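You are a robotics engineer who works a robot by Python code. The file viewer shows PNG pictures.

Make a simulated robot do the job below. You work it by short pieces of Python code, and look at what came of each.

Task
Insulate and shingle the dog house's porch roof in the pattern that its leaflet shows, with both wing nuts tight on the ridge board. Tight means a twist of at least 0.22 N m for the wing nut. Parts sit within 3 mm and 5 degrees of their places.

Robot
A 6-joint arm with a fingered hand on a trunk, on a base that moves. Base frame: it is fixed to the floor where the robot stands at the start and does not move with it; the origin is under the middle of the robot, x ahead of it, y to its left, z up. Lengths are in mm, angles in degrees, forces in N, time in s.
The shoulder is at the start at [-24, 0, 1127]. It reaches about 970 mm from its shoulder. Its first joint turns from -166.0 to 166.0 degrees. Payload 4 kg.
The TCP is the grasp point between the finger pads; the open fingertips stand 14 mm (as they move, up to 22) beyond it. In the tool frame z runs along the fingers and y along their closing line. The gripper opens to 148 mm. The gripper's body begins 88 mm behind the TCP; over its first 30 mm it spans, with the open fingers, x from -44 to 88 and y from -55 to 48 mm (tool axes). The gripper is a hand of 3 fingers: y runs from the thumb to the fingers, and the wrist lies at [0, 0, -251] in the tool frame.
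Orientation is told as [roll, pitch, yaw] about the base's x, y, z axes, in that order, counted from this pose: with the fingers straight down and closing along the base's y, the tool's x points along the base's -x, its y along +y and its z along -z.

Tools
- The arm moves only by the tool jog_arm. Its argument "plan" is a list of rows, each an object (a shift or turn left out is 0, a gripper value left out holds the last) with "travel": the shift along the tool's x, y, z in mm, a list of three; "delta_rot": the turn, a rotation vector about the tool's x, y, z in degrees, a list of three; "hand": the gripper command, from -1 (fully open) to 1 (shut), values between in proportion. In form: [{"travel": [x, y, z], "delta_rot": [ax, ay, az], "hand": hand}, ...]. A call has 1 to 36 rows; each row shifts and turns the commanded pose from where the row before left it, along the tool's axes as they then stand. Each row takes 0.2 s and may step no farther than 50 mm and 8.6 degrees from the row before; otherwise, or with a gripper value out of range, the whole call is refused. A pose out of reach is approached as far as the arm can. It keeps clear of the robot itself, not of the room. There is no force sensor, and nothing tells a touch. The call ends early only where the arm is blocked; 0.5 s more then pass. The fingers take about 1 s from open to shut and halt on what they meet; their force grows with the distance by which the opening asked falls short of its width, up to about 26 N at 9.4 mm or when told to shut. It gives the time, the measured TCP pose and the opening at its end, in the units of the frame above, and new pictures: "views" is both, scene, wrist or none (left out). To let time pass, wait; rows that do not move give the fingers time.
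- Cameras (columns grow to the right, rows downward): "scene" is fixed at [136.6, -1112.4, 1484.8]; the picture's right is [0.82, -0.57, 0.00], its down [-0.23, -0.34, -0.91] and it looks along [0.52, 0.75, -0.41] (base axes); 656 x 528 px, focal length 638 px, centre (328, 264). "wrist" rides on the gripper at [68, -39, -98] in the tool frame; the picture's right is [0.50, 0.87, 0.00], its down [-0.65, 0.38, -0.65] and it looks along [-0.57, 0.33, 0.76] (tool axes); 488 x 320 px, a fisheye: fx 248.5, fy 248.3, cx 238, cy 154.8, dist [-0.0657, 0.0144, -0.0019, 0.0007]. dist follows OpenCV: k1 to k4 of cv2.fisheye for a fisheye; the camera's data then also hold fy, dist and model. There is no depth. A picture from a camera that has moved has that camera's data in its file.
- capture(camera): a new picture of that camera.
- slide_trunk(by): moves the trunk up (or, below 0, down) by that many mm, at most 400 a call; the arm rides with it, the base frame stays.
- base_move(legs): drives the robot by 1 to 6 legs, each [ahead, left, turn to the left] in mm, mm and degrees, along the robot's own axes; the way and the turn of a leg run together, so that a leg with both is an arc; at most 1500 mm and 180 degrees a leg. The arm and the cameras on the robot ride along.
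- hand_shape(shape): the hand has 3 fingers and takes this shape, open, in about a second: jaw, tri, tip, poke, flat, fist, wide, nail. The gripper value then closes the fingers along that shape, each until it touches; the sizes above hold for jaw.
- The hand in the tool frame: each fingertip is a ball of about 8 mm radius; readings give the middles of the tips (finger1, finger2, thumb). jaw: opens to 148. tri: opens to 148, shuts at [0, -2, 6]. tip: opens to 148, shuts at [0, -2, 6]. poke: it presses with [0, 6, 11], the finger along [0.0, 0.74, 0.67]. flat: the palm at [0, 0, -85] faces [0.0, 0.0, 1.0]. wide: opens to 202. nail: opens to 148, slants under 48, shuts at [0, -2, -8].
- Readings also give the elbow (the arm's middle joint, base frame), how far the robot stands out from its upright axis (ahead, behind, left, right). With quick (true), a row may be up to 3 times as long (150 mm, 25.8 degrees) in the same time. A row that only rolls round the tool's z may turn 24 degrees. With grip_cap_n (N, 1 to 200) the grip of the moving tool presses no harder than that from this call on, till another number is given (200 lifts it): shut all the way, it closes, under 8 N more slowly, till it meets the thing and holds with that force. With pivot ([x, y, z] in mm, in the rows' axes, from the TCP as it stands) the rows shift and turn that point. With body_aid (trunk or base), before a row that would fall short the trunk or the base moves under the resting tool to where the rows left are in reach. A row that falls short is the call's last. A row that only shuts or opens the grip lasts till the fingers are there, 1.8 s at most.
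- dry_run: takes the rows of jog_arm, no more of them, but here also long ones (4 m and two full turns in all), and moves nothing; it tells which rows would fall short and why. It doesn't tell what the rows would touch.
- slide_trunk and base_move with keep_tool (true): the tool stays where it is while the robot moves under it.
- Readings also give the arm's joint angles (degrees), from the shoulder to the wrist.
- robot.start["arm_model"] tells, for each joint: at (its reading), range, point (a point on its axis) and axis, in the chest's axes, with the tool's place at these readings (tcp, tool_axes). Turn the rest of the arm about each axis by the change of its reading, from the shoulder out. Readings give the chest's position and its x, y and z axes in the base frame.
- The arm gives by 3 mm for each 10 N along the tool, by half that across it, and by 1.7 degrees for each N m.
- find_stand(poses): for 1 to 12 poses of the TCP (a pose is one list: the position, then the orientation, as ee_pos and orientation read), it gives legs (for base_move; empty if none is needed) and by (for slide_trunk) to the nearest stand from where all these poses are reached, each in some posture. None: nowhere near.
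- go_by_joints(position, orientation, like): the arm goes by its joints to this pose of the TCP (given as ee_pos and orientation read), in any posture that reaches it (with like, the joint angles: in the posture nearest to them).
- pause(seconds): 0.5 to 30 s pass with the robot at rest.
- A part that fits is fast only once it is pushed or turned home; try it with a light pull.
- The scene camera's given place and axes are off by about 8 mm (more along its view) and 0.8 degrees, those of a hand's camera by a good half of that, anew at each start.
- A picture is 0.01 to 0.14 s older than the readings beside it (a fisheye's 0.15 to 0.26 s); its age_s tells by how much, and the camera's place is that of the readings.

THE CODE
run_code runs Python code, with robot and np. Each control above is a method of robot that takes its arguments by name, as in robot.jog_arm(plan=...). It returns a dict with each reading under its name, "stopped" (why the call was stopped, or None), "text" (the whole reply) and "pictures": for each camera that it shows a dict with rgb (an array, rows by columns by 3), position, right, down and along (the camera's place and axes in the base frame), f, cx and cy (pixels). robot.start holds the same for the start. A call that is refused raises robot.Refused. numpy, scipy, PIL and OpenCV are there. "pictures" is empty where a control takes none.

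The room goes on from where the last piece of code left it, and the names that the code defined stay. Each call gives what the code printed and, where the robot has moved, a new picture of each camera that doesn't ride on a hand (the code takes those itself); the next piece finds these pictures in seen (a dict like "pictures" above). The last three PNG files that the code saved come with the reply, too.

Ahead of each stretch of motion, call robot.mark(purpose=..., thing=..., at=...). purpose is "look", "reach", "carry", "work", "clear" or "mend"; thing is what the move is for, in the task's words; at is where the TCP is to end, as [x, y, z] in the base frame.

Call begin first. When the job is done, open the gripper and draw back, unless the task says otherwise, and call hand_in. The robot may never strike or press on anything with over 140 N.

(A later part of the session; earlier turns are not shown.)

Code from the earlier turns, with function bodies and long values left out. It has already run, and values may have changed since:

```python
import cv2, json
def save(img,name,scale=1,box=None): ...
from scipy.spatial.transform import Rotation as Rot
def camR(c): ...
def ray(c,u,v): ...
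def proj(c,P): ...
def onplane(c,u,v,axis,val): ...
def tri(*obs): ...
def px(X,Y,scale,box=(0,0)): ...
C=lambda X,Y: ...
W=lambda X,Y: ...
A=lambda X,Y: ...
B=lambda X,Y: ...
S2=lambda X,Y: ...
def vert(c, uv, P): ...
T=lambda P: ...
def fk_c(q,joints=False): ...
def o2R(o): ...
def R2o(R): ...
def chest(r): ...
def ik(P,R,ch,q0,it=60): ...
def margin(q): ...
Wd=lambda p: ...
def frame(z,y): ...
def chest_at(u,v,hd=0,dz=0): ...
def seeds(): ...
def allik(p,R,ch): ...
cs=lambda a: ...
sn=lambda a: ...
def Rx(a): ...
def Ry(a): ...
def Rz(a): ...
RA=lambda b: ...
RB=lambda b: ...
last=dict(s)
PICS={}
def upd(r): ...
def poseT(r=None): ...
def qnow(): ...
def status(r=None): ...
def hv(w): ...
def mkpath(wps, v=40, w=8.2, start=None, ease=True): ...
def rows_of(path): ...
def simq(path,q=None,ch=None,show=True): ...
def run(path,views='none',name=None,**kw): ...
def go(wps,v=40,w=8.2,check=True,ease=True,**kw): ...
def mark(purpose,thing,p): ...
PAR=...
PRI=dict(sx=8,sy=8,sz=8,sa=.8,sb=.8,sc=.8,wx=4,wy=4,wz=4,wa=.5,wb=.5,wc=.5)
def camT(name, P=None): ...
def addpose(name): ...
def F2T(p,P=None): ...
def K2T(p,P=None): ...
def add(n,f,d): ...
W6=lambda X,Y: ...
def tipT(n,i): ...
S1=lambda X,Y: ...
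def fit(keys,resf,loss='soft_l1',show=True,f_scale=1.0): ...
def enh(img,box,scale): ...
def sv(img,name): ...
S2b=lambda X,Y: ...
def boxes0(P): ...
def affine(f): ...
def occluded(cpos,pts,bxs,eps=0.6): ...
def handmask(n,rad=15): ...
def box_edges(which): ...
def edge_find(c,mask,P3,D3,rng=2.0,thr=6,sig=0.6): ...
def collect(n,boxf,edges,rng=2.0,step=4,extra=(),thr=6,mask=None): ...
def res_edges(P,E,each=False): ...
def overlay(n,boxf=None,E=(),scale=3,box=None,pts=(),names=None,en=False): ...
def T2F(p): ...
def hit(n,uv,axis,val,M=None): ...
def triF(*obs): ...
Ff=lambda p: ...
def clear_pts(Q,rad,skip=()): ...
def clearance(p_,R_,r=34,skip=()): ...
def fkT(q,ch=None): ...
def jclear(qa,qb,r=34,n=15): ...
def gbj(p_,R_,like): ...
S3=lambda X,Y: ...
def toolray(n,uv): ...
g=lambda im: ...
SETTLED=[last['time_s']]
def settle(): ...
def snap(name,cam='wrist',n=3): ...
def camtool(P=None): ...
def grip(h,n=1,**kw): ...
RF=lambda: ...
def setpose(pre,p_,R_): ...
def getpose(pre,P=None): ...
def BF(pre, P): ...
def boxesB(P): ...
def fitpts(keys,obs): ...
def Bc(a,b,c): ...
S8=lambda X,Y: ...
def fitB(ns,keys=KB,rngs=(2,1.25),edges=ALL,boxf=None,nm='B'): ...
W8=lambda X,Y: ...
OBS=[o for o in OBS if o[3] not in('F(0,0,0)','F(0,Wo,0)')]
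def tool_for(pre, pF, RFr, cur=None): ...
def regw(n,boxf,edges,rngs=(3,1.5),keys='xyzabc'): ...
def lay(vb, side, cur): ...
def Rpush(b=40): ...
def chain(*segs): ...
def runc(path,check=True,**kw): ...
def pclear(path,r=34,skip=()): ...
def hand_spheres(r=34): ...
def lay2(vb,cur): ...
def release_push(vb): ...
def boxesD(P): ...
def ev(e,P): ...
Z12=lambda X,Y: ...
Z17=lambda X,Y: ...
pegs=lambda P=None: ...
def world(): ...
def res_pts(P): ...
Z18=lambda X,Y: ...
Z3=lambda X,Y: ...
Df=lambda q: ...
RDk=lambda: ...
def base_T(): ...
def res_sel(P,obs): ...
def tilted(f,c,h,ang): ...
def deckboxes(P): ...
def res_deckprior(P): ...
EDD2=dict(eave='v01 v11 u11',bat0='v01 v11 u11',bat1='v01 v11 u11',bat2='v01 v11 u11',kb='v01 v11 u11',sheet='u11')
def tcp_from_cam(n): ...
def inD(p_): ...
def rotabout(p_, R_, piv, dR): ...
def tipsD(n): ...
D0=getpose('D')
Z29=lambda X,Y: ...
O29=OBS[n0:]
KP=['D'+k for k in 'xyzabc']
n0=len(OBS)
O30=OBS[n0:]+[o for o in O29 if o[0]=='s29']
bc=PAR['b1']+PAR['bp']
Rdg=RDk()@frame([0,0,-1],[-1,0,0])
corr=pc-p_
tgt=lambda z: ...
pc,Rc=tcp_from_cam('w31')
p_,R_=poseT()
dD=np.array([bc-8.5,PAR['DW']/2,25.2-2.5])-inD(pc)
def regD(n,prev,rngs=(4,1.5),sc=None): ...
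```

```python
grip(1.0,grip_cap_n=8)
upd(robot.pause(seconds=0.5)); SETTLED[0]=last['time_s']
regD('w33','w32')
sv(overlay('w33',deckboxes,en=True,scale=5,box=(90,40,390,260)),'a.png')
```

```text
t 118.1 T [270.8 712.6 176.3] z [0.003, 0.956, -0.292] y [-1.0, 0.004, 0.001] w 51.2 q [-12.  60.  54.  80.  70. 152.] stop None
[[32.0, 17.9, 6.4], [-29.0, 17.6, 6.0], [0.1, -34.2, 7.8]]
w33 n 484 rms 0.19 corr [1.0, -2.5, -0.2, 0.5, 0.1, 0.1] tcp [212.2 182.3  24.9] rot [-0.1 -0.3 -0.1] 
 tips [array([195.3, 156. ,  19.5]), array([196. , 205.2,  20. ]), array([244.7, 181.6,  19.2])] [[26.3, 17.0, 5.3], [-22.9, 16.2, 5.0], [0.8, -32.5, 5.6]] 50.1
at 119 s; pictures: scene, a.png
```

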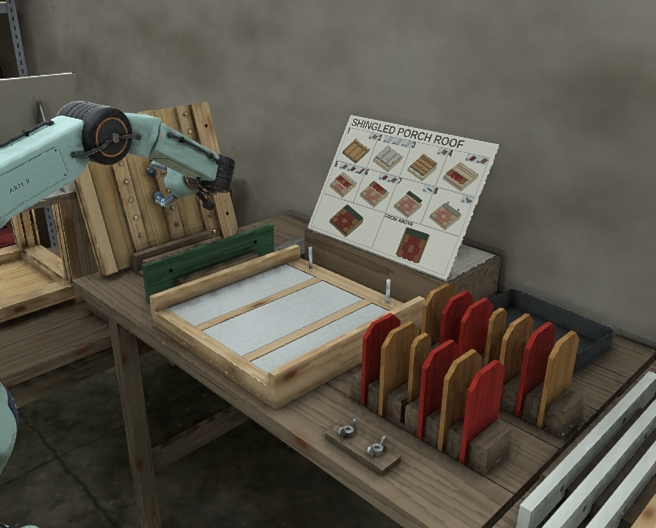

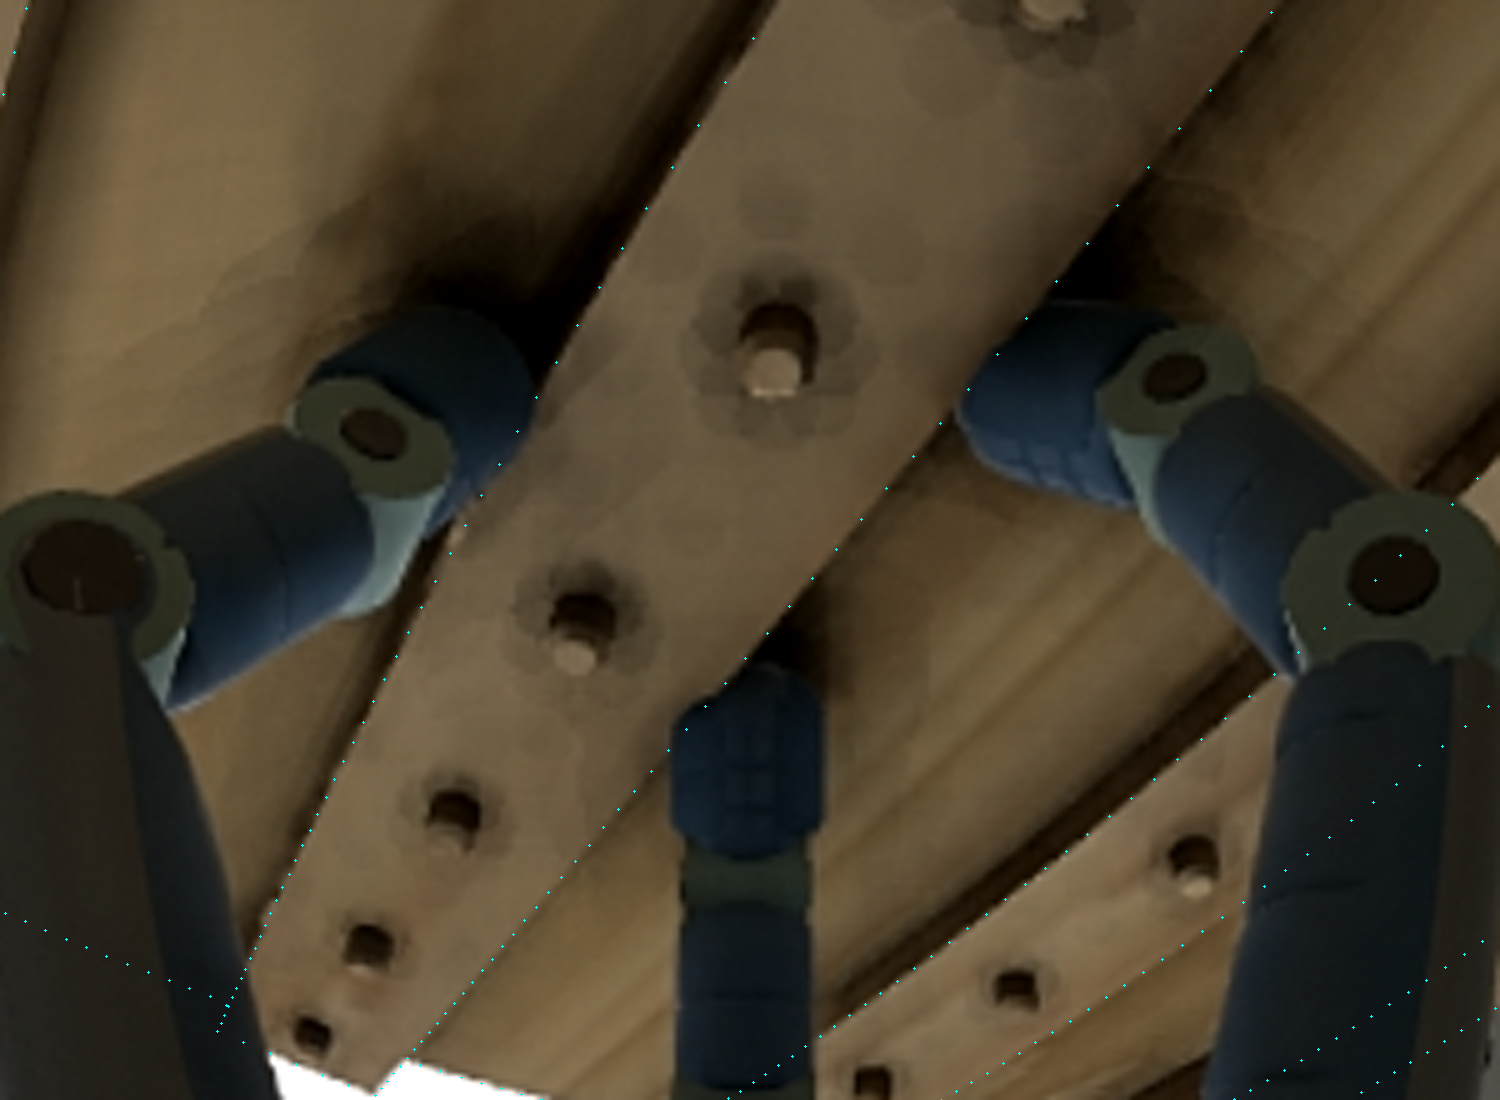

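```python
def stage(cap,ang,dz=0.3):
    p_,R_=poseT(); path=[(p_,R_,1.0)]
    for f_ in(.5,1,1,1): path.append((*rotabout(p_+R_@[0,0,dz*f_],R_,[0,-33,6],Rx(ang*f_)),1.0))
    run(path,grip_cap_n=cap); upd(robot.pause(seconds=0.7)); SETTLED[0]=last['time_s']
stage(14,2.0); regD('w34','w33',rngs=(3,1.5))
sv(overlay('w34',deckboxes,en=True,scale=5,box=(90,40,390,260)),'a.png')
```

```text
t 119.8 T [270.6 715.7 176.8] z [0.04, 0.955, -0.294] y [-0.999, 0.038, -0.012] w 45.3 q [-12.  58.  58.  82.  68. 149.] stop None
w34 n 482 rms 0.24 corr [3.0, -0.9, -1.3, 0.3, 0.1, -0.1] tcp [211.9 182.4  22.8] rot [ 2.2 -0.1 -0.1] 
 tips [array([196.6, 166. ,  20. ]), array([197.6, 196.4,  19.7]), array([245.4, 183.2,  17.6])] [[16.4, 15.4, 2.2], [-14.0, 14.4, 2.6], [-0.7, -33.3, 6.5]] 45.3
at 121 s; pictures: scene, a.png
```

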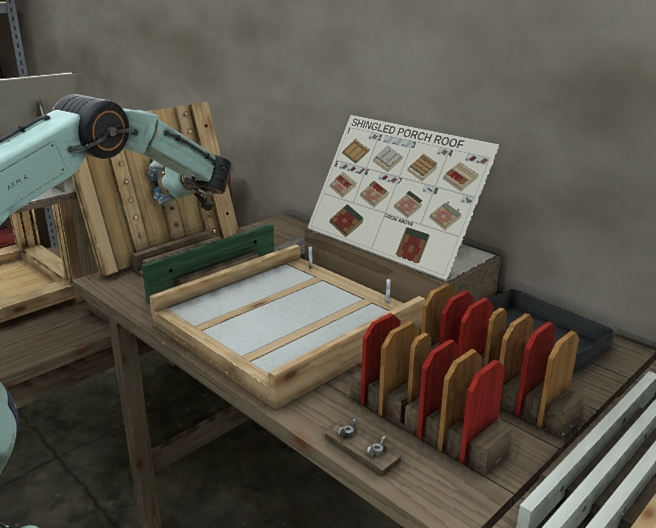

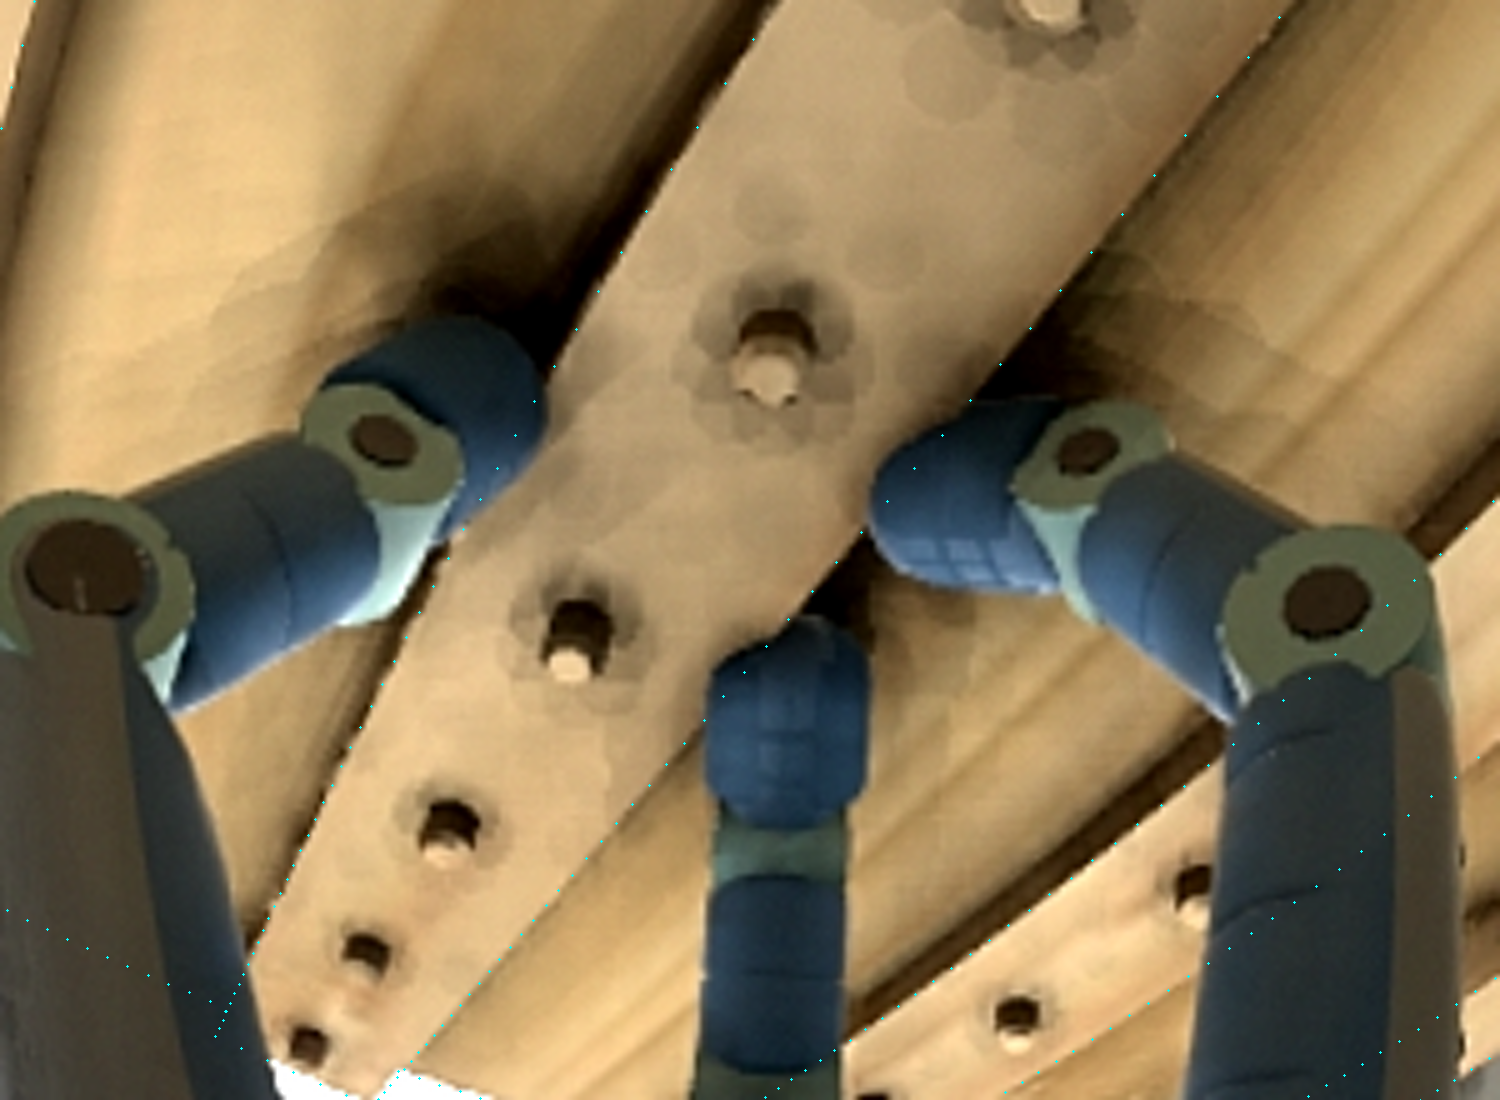

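```python
stage(20,2.0,0.2); regD('w35','w34',rngs=(3,1.5))
sv(overlay('w35',deckboxes,en=True,scale=5,box=(90,40,390,260)),'a.png')
```

```text
t 121.5 T [270.2 714.9 175.5] z [0.072, 0.954, -0.29] y [-0.997, 0.071, -0.014] w 43.4 q [-13.  57.  61.  84.  66. 147.] stop None
w35 n 438 rms 0.2 corr [0.7, -1.4, -0.3, 0.3, -0.0, -0.0] tcp [211.1 182.4  22. ] rot [ 4.2 -0.2  0.2] 
 tips [array([196.3, 170.8,  20.4]), array([196.5, 191.5,  20.2]), array([244.8, 183. ,  18. ])] [[11.6, 14.9, 0.5], [-9.1, 14.8, 0.8], [-0.7, -33.3, 6.5]] 43.7
at 122 s; pictures: scene, a.png
```

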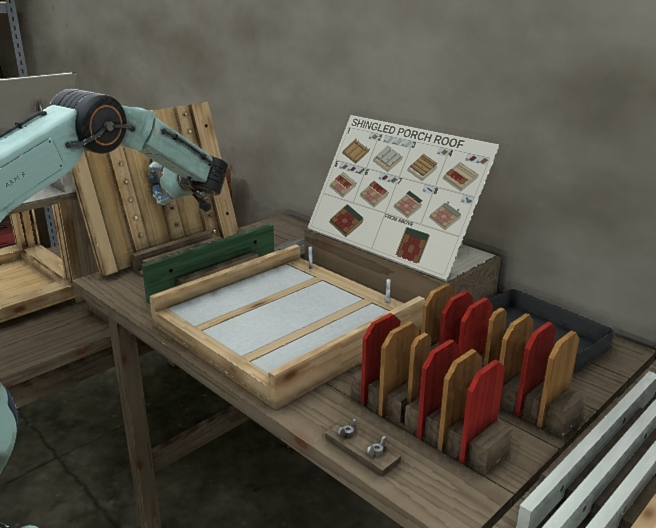

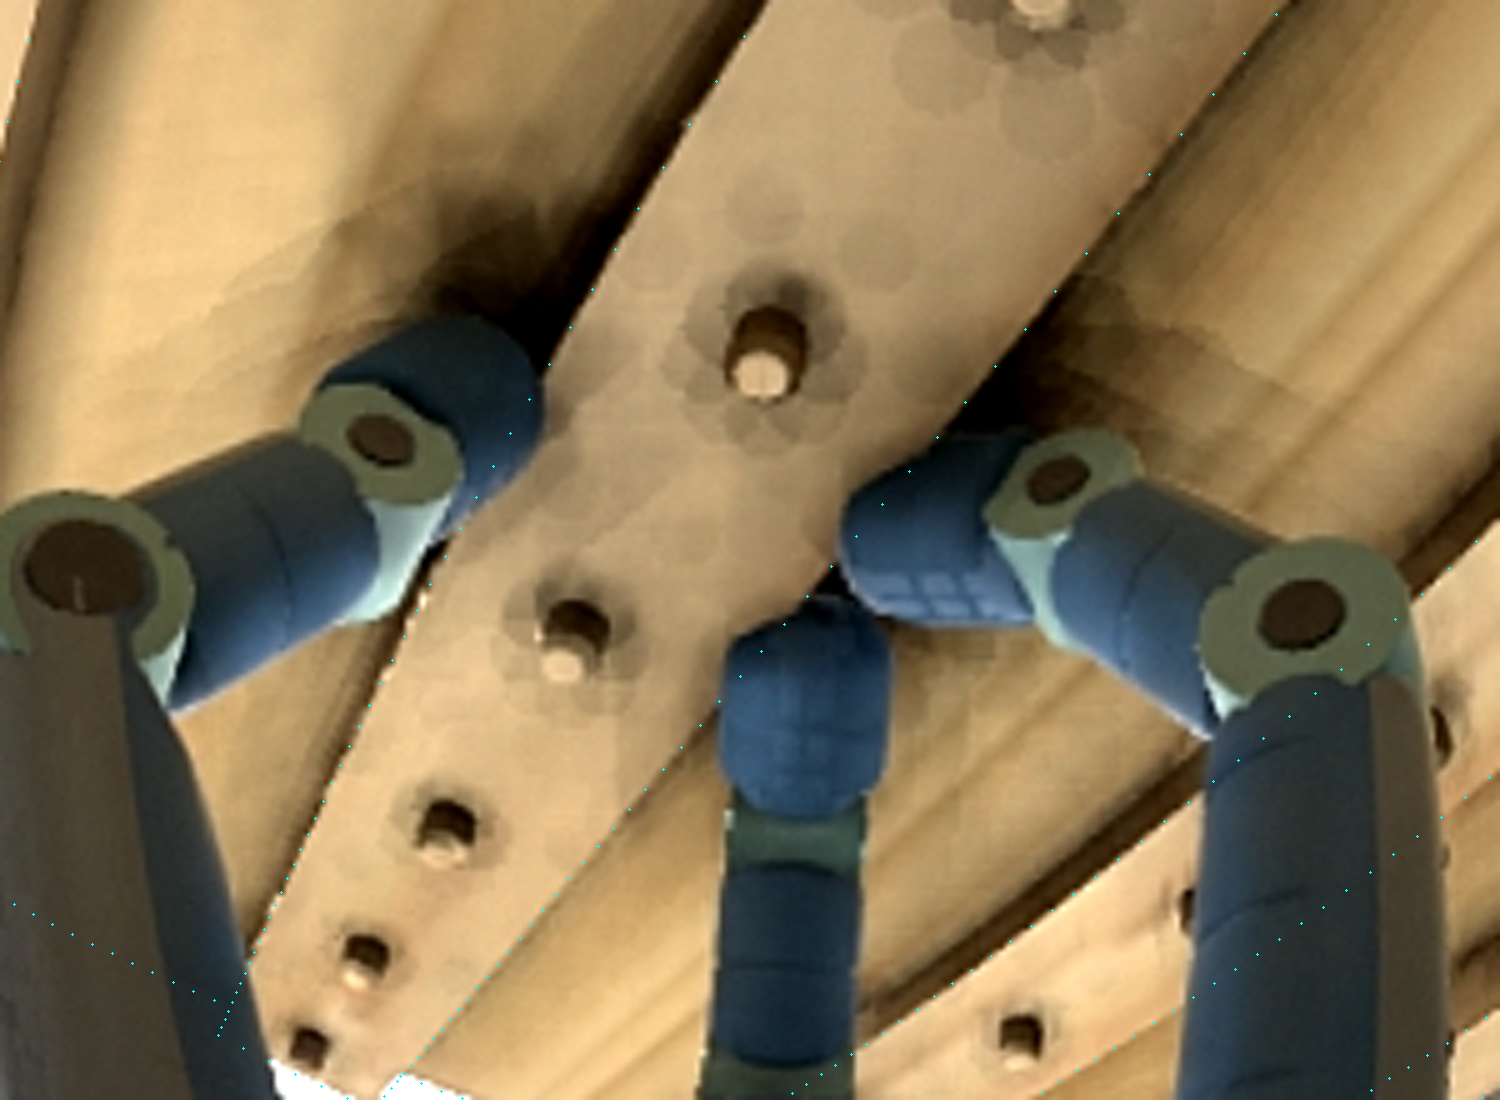

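```python
stage(200,2.0,0.2); regD('w36','w35',rngs=(3,1.5))
def deck_tool(pF,RFr,cur): return tool_for('D',pF,RFr,cur)
def lean_about(pD,RD_,piv,ang):
    Rn=Rx(ang)@RD_; return pD+RD_@piv-Rn@piv,Rn
# deck pose in the tool, from the camera
def deck_in_tool(n):
    pc,Rc=tcp_from_cam(n); pD,RD_=getpose('D'); return Rc.T@(F2T(pD)-pc),Rc.T@RF()@RD_
DIT=deck_in_tool('w36')
ok=max(t[2] for t in tipsD('w36'))<21.8
print('ok',ok)
if ok:
    mark('carry','deck',F2T([212,199,52]))
    cur=poseT(); cur=(cur[0]+cur[1]@[0,0,1.5],cur[1])  # the commanded pose still holds the preload
    pD,RD_=getpose('D'); pv=np.array([200,20,10.])
    pa,Ra=lean_about(pD,RD_,pv,3.5); pb,Rb=lean_about(pD,RD_,pv,6.5)
    w=[deck_tool(pa+[0,0.5,2],Ra,poseT()),deck_tool(pb+[0,1,5],Rb,poseT()),deck_tool(pb+[0,1,5]+Rb@[0,10,0],Rb,poseT())]
    w=[(p_-R_@[0,0,1.5],R_) for p_,R_ in w]
    go(w,v=4,w=1.5)
    def followD(n,rngs=(5,2.5,1.5),sn_=None):
        # the deck is in the hand: keep the camera's pose, fit the deck
        snap(n); addpose(n); PAR[n+'_x']=1.8; PAR[n+'_y']=-.6
        pc,Rc=tcp_from_cam(n); setpose('D',T2F(pc+Rc@DIT[0]),RF().T@Rc@DIT[1])
        for rng in rngs:
            E=collect(n,deckboxes,EDD2,rng,thr=4); fit(KP,lambda P:res_edges(P,E),show=False)
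        r=np.concatenate(res_edges(PAR,E,True)); d=deck_in_tool(n)
        print(n,'n',len(r),'rms',round(float(r.std()),2),'deck',[round(PAR[k],1) for k in KP],'turn in hand',np.degrees(Rot.from_matrix(d[1]@DIT[1].T).as_rotvec()),'tcp',inD(pc),'\n tips',tipsD(n),last['fingertips'],last['width']); return d
    d=followD('w37')
    sv(overlay('w37',deckboxes,en=True,scale=3),'a.png')
```

```text
t 123.4 T [271.1 714.  175.9] z [0.113, 0.951, -0.289] y [-0.994, 0.109, -0.031] w 37.0 q [-13.  56.  65.  86.  64. 144.] stop None
w36 n 476 rms 0.24 corr [1.2, -1.3, -0.1, 0.6, -0.0, -0.1] tcp [211.  181.7  24.5] rot [ 6.5 -0.3 -0. ] 
 tips [array([196. , 174.8,  23. ]), array([195.8, 186.8,  22.4]), array([236.4, 181.3,  23.7])] [[6.9, 15.0, -0.2], [-5.1, 15.3, 0.4], [0.4, -25.2, 3.7]] 37.0
ok False
at 124 s; pictures: scene
```

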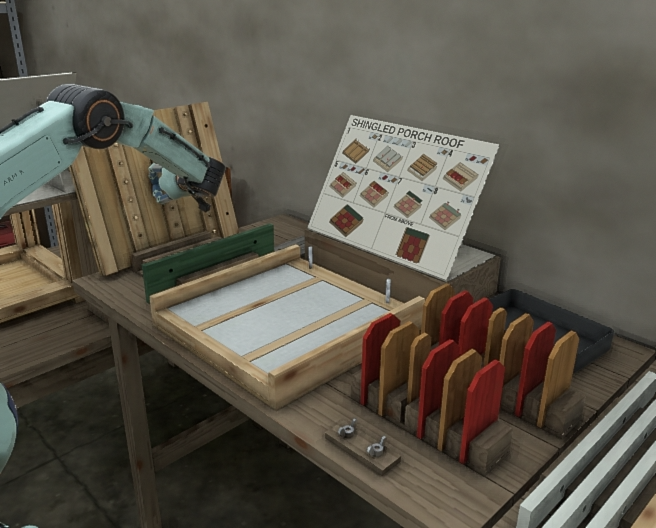

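```python
sv(np.hstack([enh(PICS['s0']['rgb'],(0,50,130,330),4),cv2.resize(enh(PICS['w0']['rgb'],(370,110,488,320),5),(630,1120))]),'a.png')
sv(np.hstack([enh(PICS['w31']['rgb'],(370,150,488,320),5),enh(PICS['w27']['rgb'],(370,150,488,320),5)]),'b.png')
def planar(n,f,ext,res=0.1):
    # rectified view of a plane: f(a,b) -> bench point
    a=np.arange(-ext,ext,res); A_,B_=np.meshgrid(a,a); uv=proj(camT(n),f(A_.ravel(),B_.ravel())); im=PICS[n]['rgb'].astype(np.float32)
    return cv2.remap(im,uv[:,0].reshape(A_.shape).astype(np.float32),uv[:,1].reshape(A_.shape).astype(np.float32),cv2.INTER_CUBIC).clip(0,255).astype(np.uint8)
Dnow=getpose('D'); setpose('D',*D0); tiles=[]
for n,sg in(('w25',1),('w26',1),('w25',-1)):
    im=planar(n,lambda a,b:BF('D',PAR)(np.c_[PAR['hu']+a,PAR['DW']/2+sg*PAR['hv']+b,PAR['kh']+0*a]),15); gi=g(im); th=(np.median(gi)+gi.min())/2; print(n,'hole d',2*np.sqrt((gi<th).sum()*.01/np.pi)); tiles.append(im)
setpose('D',*Dnow)
for n,v_ in(('w3','sv2'),('w4','sv2'),('w7','sv2'),('w15','sv1')):
    o=F2T([PAR['su'],PAR[v_],62]); d=o-camT(n)['position']; e=np.cross([0,0,1],d); e/=np.linalg.norm(e)
    im=planar(n,lambda a,b:o+a[:,None]*e+b[:,None]*np.array([0,0,-1.]),15); tiles.append(im); pr=im[50:250].astype(float).mean(0); pr=pr[:,2]-pr[:,0]; pr-=np.median(np.r_[pr[:40],pr[-40:]]); print(n,'stud width',(pr>pr.max()/2).sum()*.1,pr.sum()*.1/pr.max())
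sv(np.hstack(tiles[:7]),'c.png')
print('leaflet stand front',triF(('w1',W(858,765)),('s0',S2(612,470))),hit('w2',W(629,597),2,-10),hit('w2',W(400,603),2,-10))
```

```text
w25 hole d 10.13219149503187
w26 hole d 10.14537750881605
w25 hole d 8.643708491443897
w3 stud width 8.6 8.972775098640946
w4 stud width 8.3 8.550554624531168
w7 stud width 8.8 8.94661897227763
w15 stud width 8.5 8.55009677419355
leaflet stand front (array([460. , 424.2,  59.8]), [1.4, 1.4]) [472.7 418.9 -10. ] [482.6 171.7 -10. ]
at 124 s; pictures: a.png, b.png
```

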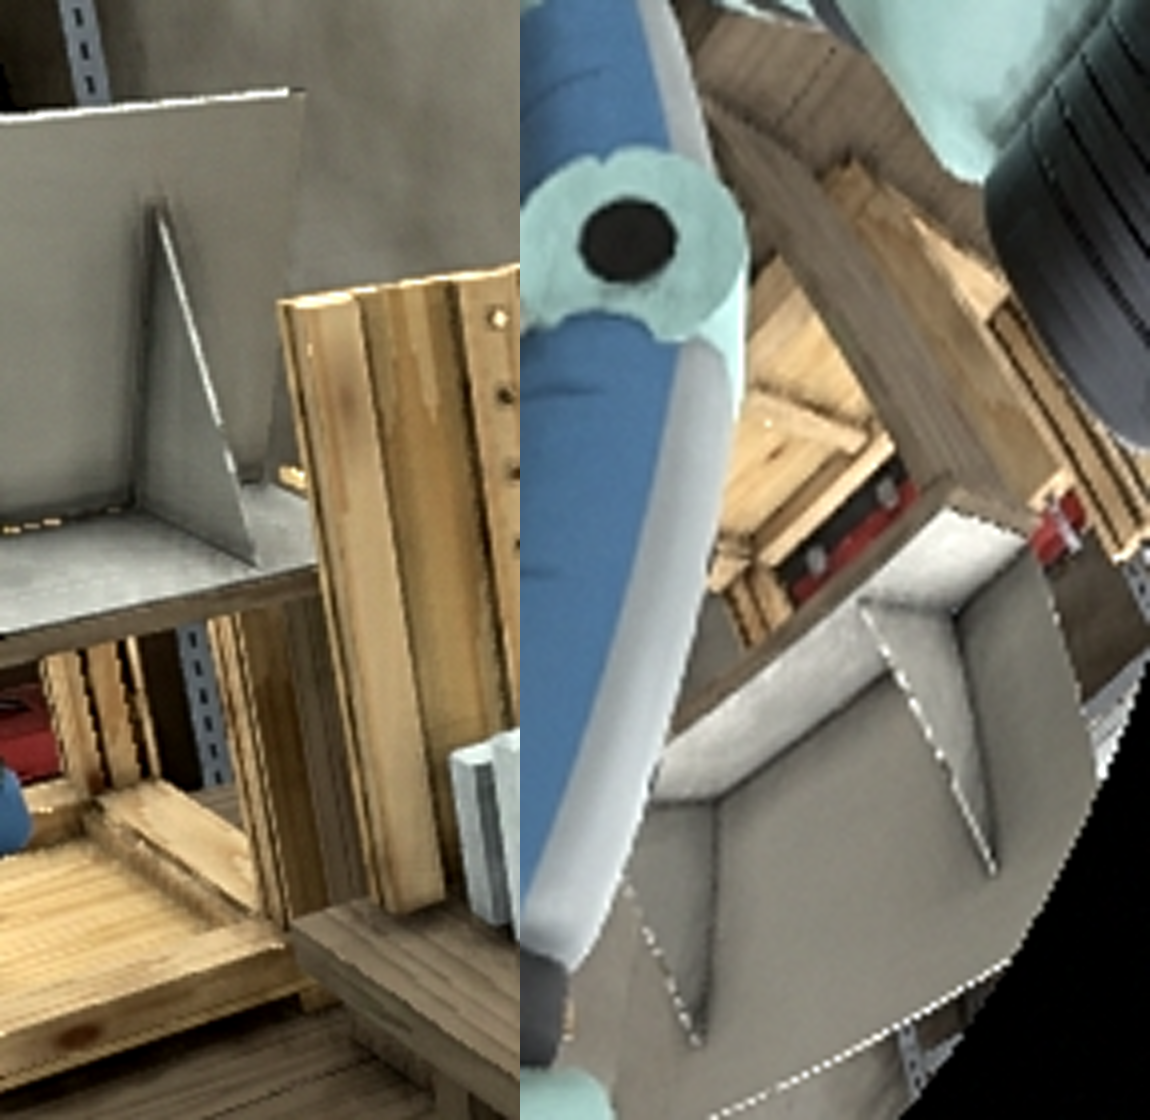

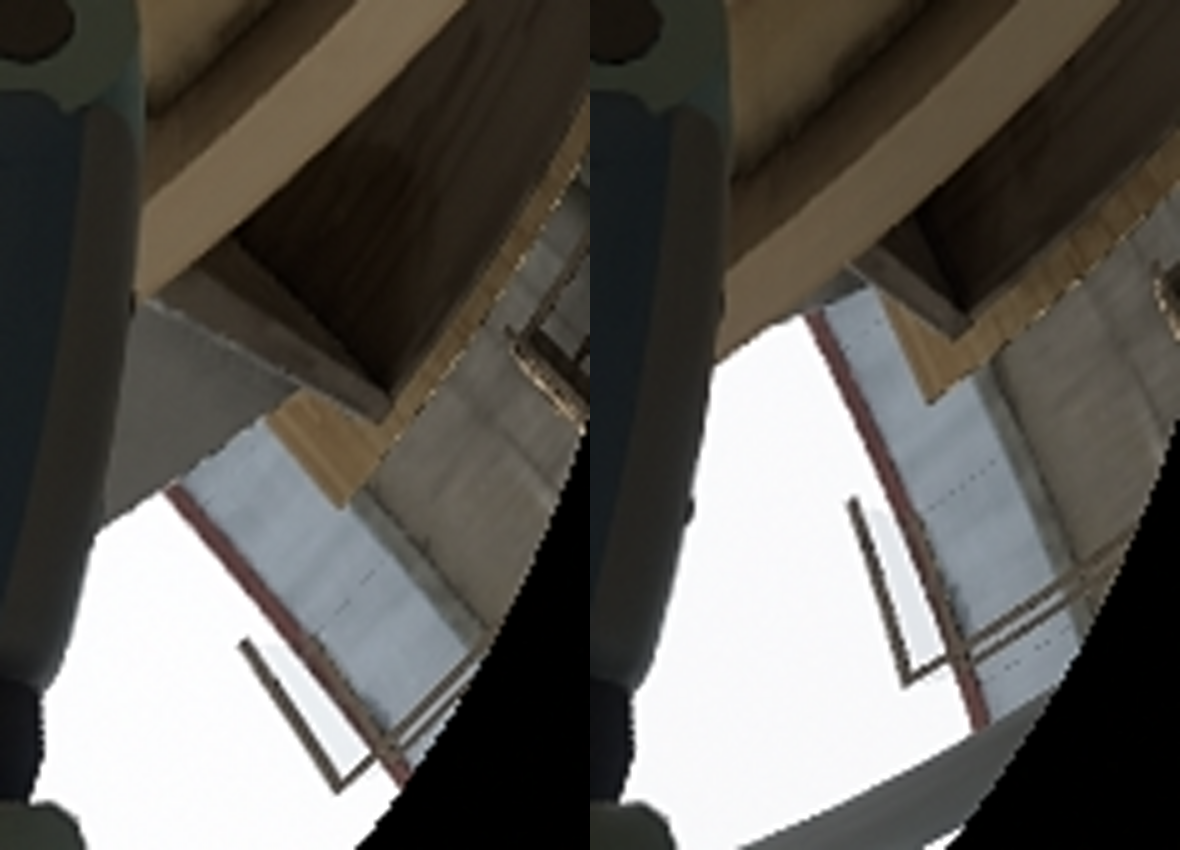

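```python
import inspect
snap('s36','scene'); snap('w37')
save(PICS['s36']['rgb'],'a.png',2); save(PICS['w37']['rgb'],'b.png',3)
status(); print(last['text'])
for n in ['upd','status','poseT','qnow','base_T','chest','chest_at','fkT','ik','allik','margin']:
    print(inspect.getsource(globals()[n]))
```

```text
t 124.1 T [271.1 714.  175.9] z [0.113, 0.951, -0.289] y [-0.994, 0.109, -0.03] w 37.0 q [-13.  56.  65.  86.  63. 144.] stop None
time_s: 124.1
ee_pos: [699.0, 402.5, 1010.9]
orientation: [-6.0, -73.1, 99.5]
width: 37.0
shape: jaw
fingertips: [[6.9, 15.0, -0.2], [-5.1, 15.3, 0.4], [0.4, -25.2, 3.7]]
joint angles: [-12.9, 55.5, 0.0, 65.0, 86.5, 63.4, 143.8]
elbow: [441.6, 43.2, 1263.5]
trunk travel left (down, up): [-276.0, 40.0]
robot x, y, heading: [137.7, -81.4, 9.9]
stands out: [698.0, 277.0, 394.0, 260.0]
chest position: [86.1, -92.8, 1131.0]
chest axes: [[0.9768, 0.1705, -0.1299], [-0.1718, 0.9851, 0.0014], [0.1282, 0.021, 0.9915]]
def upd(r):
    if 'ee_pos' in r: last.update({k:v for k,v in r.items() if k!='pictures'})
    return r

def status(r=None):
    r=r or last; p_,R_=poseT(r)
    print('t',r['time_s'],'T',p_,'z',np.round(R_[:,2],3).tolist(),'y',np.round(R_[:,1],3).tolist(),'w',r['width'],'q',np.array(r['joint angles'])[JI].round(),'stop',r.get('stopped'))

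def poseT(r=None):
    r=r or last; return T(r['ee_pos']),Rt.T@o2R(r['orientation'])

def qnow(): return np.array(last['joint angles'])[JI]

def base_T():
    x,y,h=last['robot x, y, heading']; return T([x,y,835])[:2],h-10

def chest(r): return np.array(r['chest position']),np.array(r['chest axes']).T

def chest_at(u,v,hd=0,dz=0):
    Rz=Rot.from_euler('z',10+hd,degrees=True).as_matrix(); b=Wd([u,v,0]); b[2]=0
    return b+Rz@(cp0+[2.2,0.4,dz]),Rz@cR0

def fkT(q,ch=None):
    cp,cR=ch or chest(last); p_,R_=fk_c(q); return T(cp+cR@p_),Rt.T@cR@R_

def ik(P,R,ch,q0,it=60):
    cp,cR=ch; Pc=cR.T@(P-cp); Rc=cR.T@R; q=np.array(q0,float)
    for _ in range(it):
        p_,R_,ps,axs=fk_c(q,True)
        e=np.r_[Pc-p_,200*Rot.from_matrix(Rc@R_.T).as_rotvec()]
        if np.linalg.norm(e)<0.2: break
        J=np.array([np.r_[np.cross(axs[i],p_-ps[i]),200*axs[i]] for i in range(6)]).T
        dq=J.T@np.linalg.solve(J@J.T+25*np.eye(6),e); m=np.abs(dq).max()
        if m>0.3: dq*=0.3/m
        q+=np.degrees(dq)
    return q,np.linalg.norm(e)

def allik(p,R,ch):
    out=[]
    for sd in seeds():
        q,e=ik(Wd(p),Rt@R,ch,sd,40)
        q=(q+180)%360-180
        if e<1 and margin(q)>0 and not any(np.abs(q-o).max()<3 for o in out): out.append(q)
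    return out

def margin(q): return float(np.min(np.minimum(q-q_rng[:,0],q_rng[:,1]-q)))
at 124 s; pictures: a.png, b.png
```

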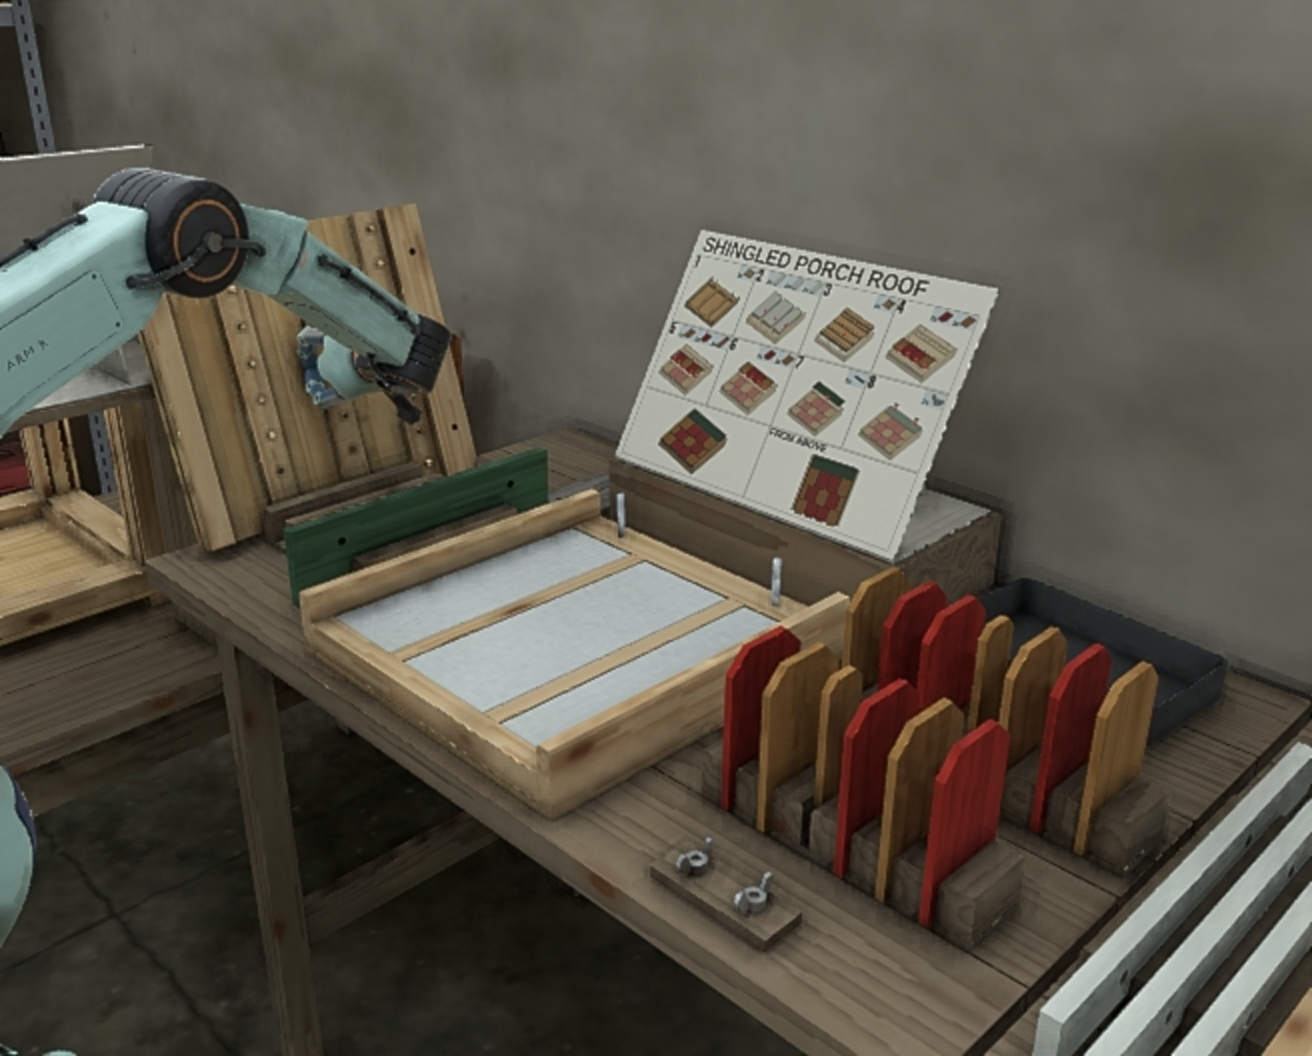

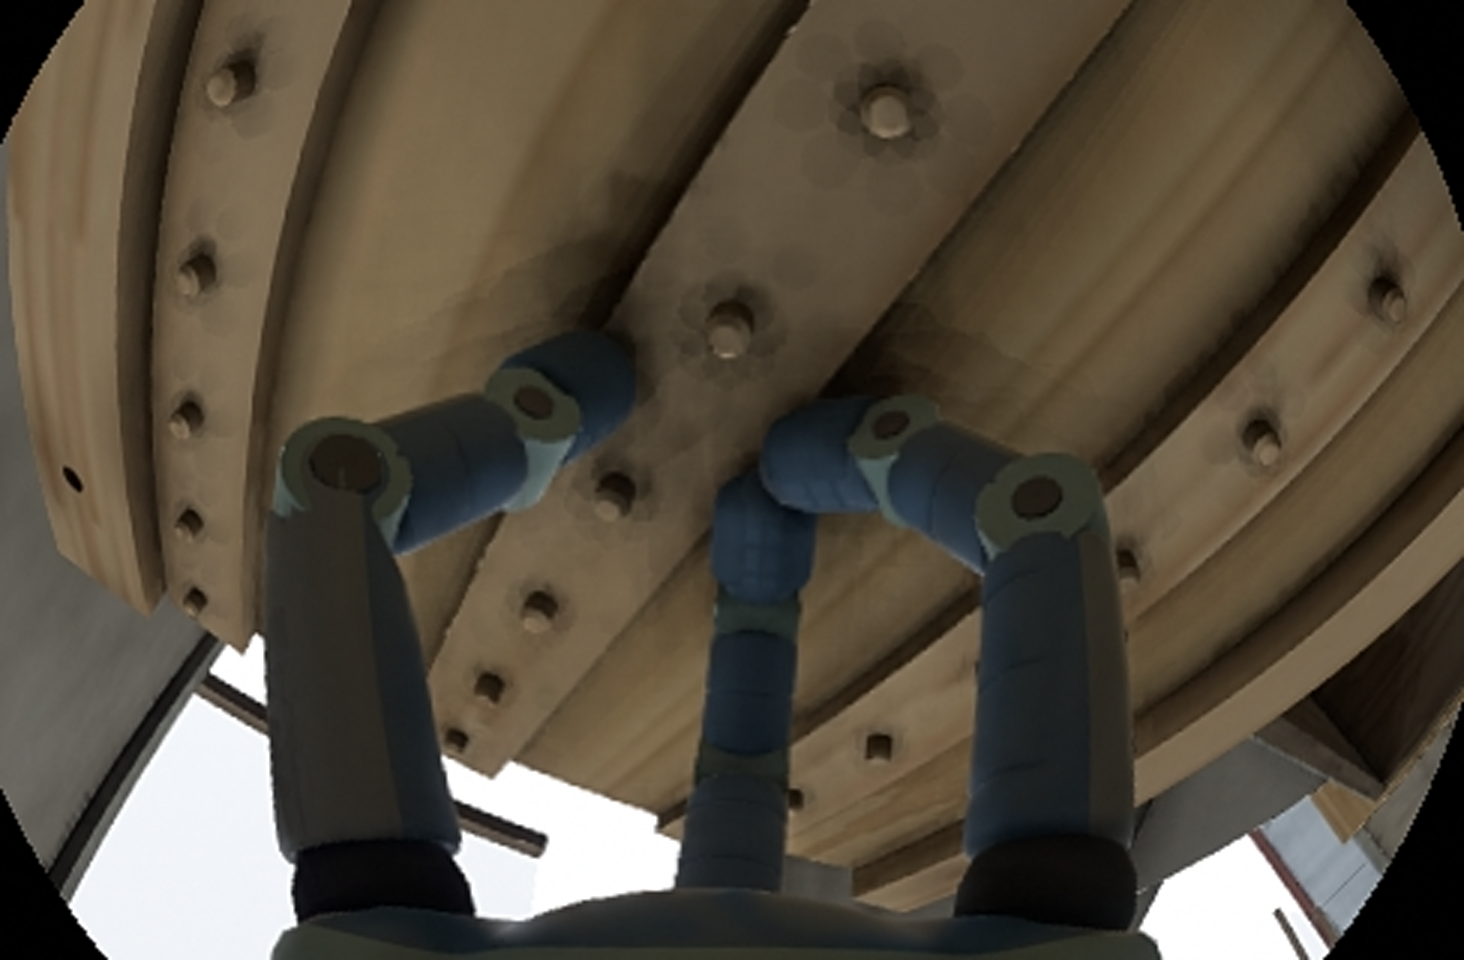

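```python
for n in PICS:
    c=PICS[n]
    if c['cam']=='wrist':
        cc=camT(n); print(n,np.round(T2F(cc['position'])),np.round(cc['along'],2))
save(PICS['s0']['rgb'],'a.png',4,(0,40,300,360))
ims=[PICS[n]['rgb'] for n in ['w0','w1','w2','w7','w13','w19','w25','w26','w27']]
sv(np.vstack([np.hstack(ims[i:i+3]) for i in (0,3,6)]),'b.png')
```

```text
w0 [-518.   -7.  474.] [ 0.6  0.2 -0.8]
w1 [-92. 128. 350.] [ 0.6  0.2 -0.8]
w2 [-135.  536.  323.] [ 0.8 -0.1 -0.6]
w3 [-106.  564.  152.] [ 0.6 -0.3 -0.7]
w4 [-54. 563. 137.] [ 0.7 -0.4 -0.7]
w5 [-37. 563. 136.] [ 0.7 -0.3 -0.7]
w6 [-35. 562. 151.] [ 0.7 -0.3 -0.7]
w7 [-38. 562. 201.] [ 0.7 -0.3 -0.6]
w8 [-110.  159.   52.] [ 0.7 -0.7  0.3]
w9 [-125.  145.   43.] [ 0.7 -0.6  0.3]
w10 [-121.  144.   23.] [ 0.8 -0.6  0.2]
w12 [-63. 605. 156.] [ 0.7 -0.3 -0.7]
w13 [-37. 607. 153.] [ 0.7 -0.3 -0.7]
w14 [-44. 606. 206.] [ 0.8 -0.3 -0.6]
w15 [-116.  275.   47.] [ 0.7 -0.6  0.3]
w18 [-82. 571.   1.] [0.8 0.5 0.4]
w19 [-47. 571.   7.] [0.8 0.5 0.4]
w20 [-41. 571.  57.] [0.8 0.5 0.5]
w21 [-119.  384.   35.] [ 0.8 -0.4  0.5]
w22 [-121.  389.   46.] [ 0.8 -0.5  0.3]
w25 [195. 482. 262.] [ 0.3  0.8 -0.6]
w26 [197. 544. 257.] [ 0.3  0.8 -0.6]
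w27 [271. 560. 102.] [-0.3  0.7  0.6]
w28 [273. 574. 103.] [-0.3  0.7  0.6]
w29 [260. 577. 105.] [-0.2  0.8  0.6]
w30 [260. 577. 105.] [-0.2  0.8  0.6]
w31 [286. 571. 143.] [-0.3  0.9  0.3]
w32 [284. 599. 137.] [-0.3  0.9  0.3]
w33 [285. 599. 137.] [-0.3  0.9  0.3]
w34 [280. 600. 137.] [-0.3  0.9  0.3]
w35 [275. 599. 137.] [-0.3  0.9  0.3]
w36 [271. 595. 137.] [-0.2  0.9  0.3]
w37 [270. 596. 139.] [-0.2  0.9  0.3]
at 124 s; pictures: a.png, b.png
```

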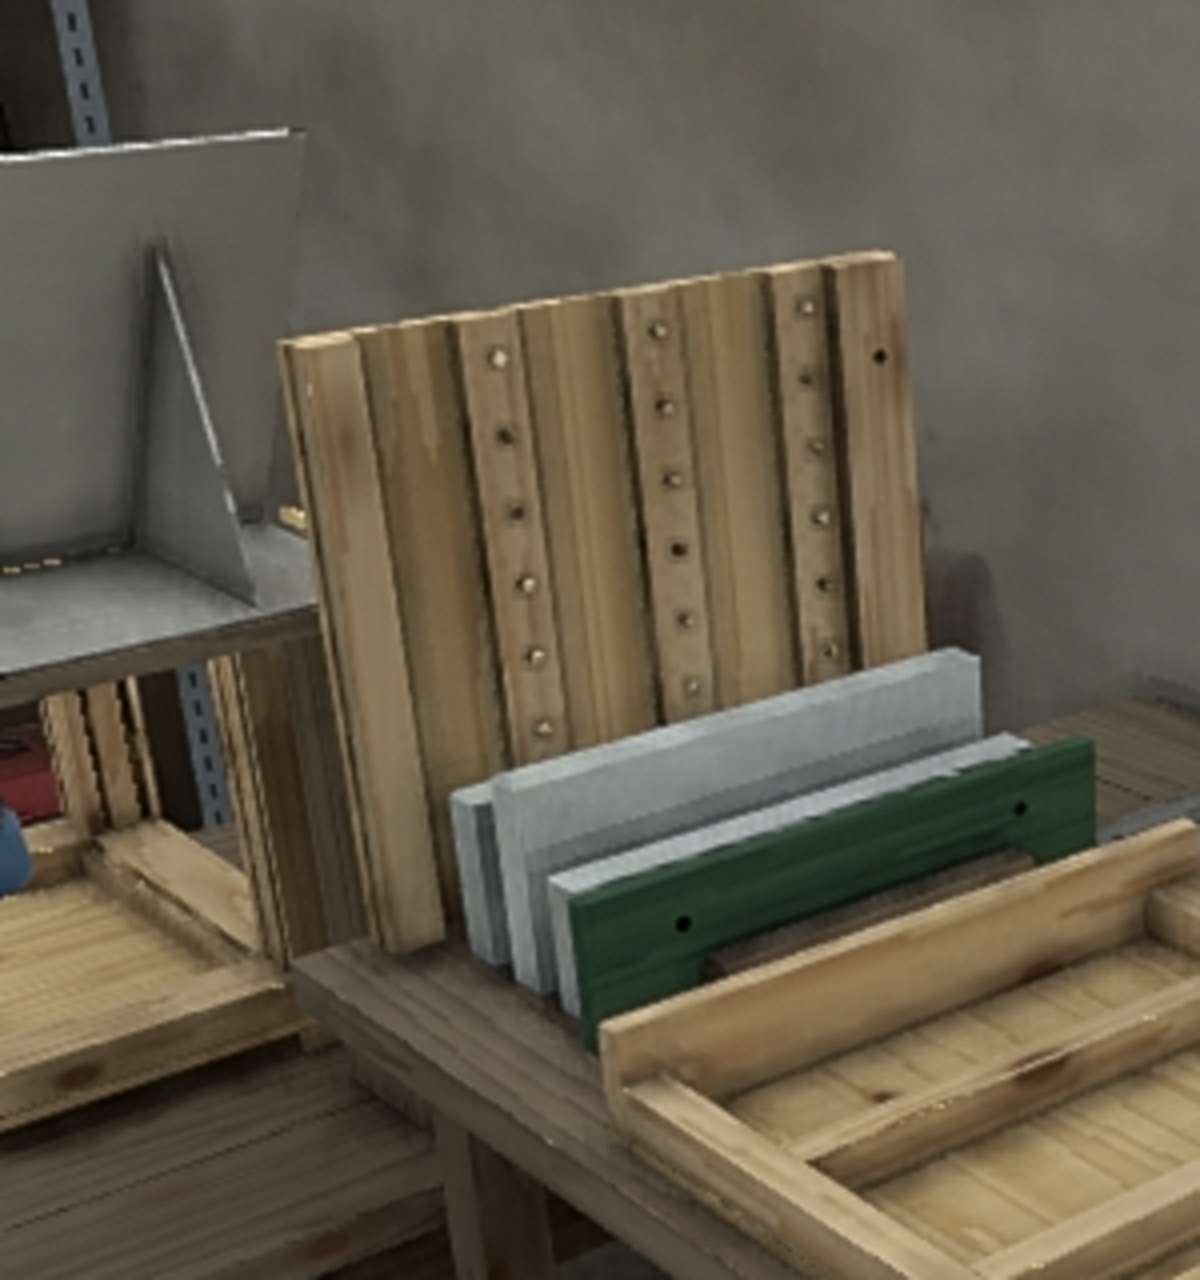

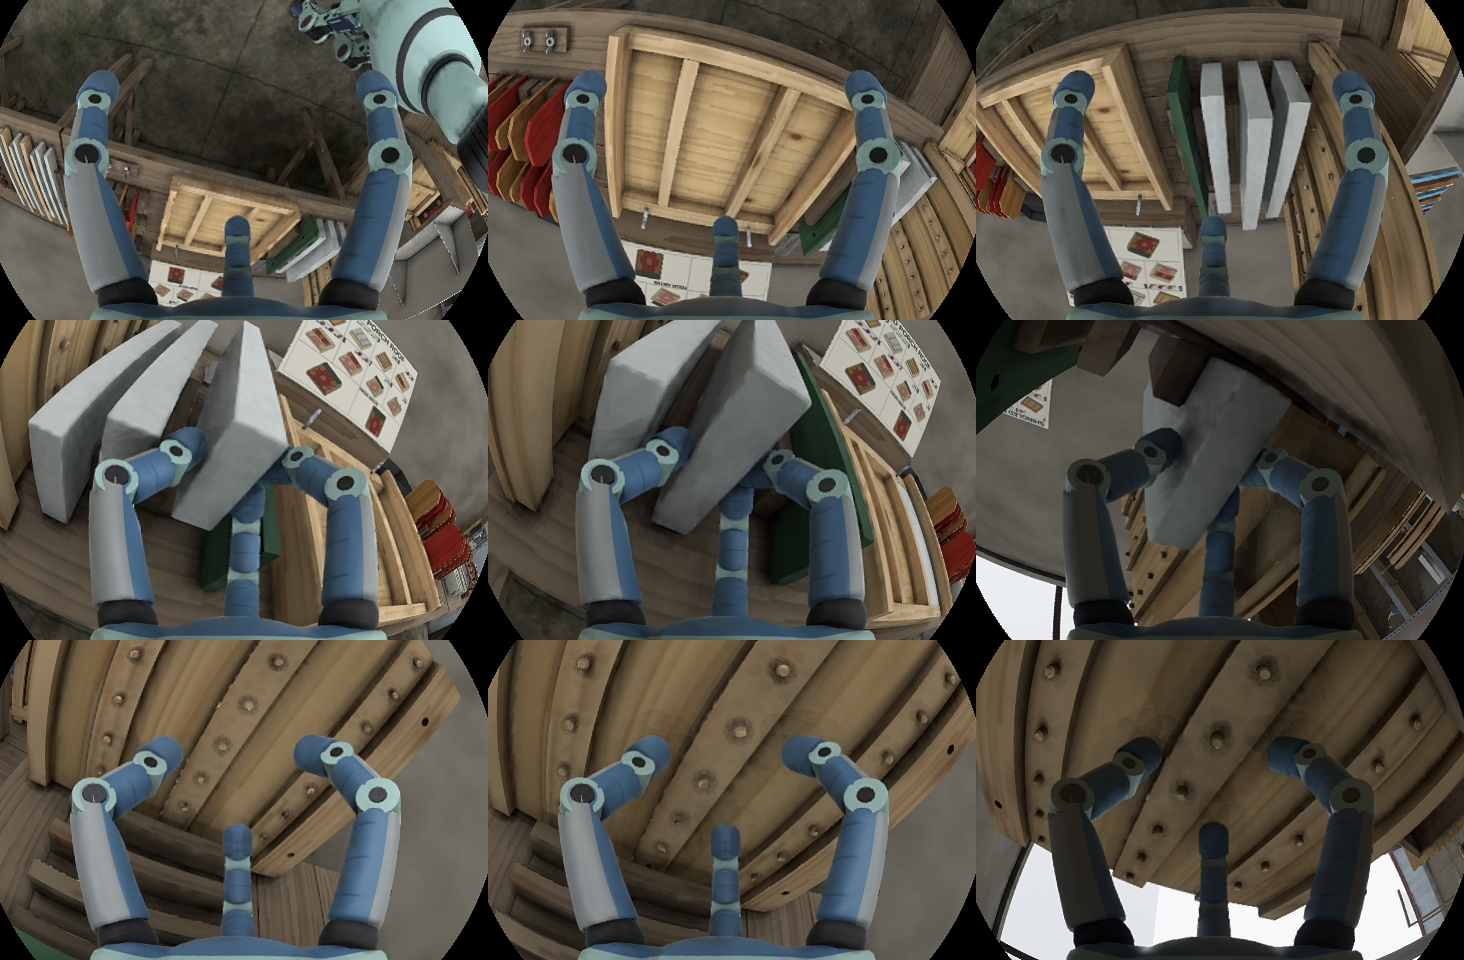

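```python
sv(enh(PICS['w0']['rgb'],(368,130,488,320),7),'a.png')
sv(enh(PICS['w2']['rgb'],(368,0,488,240),6),'b.png')
```

```text
at 124 s; pictures: a.png, b.png
```

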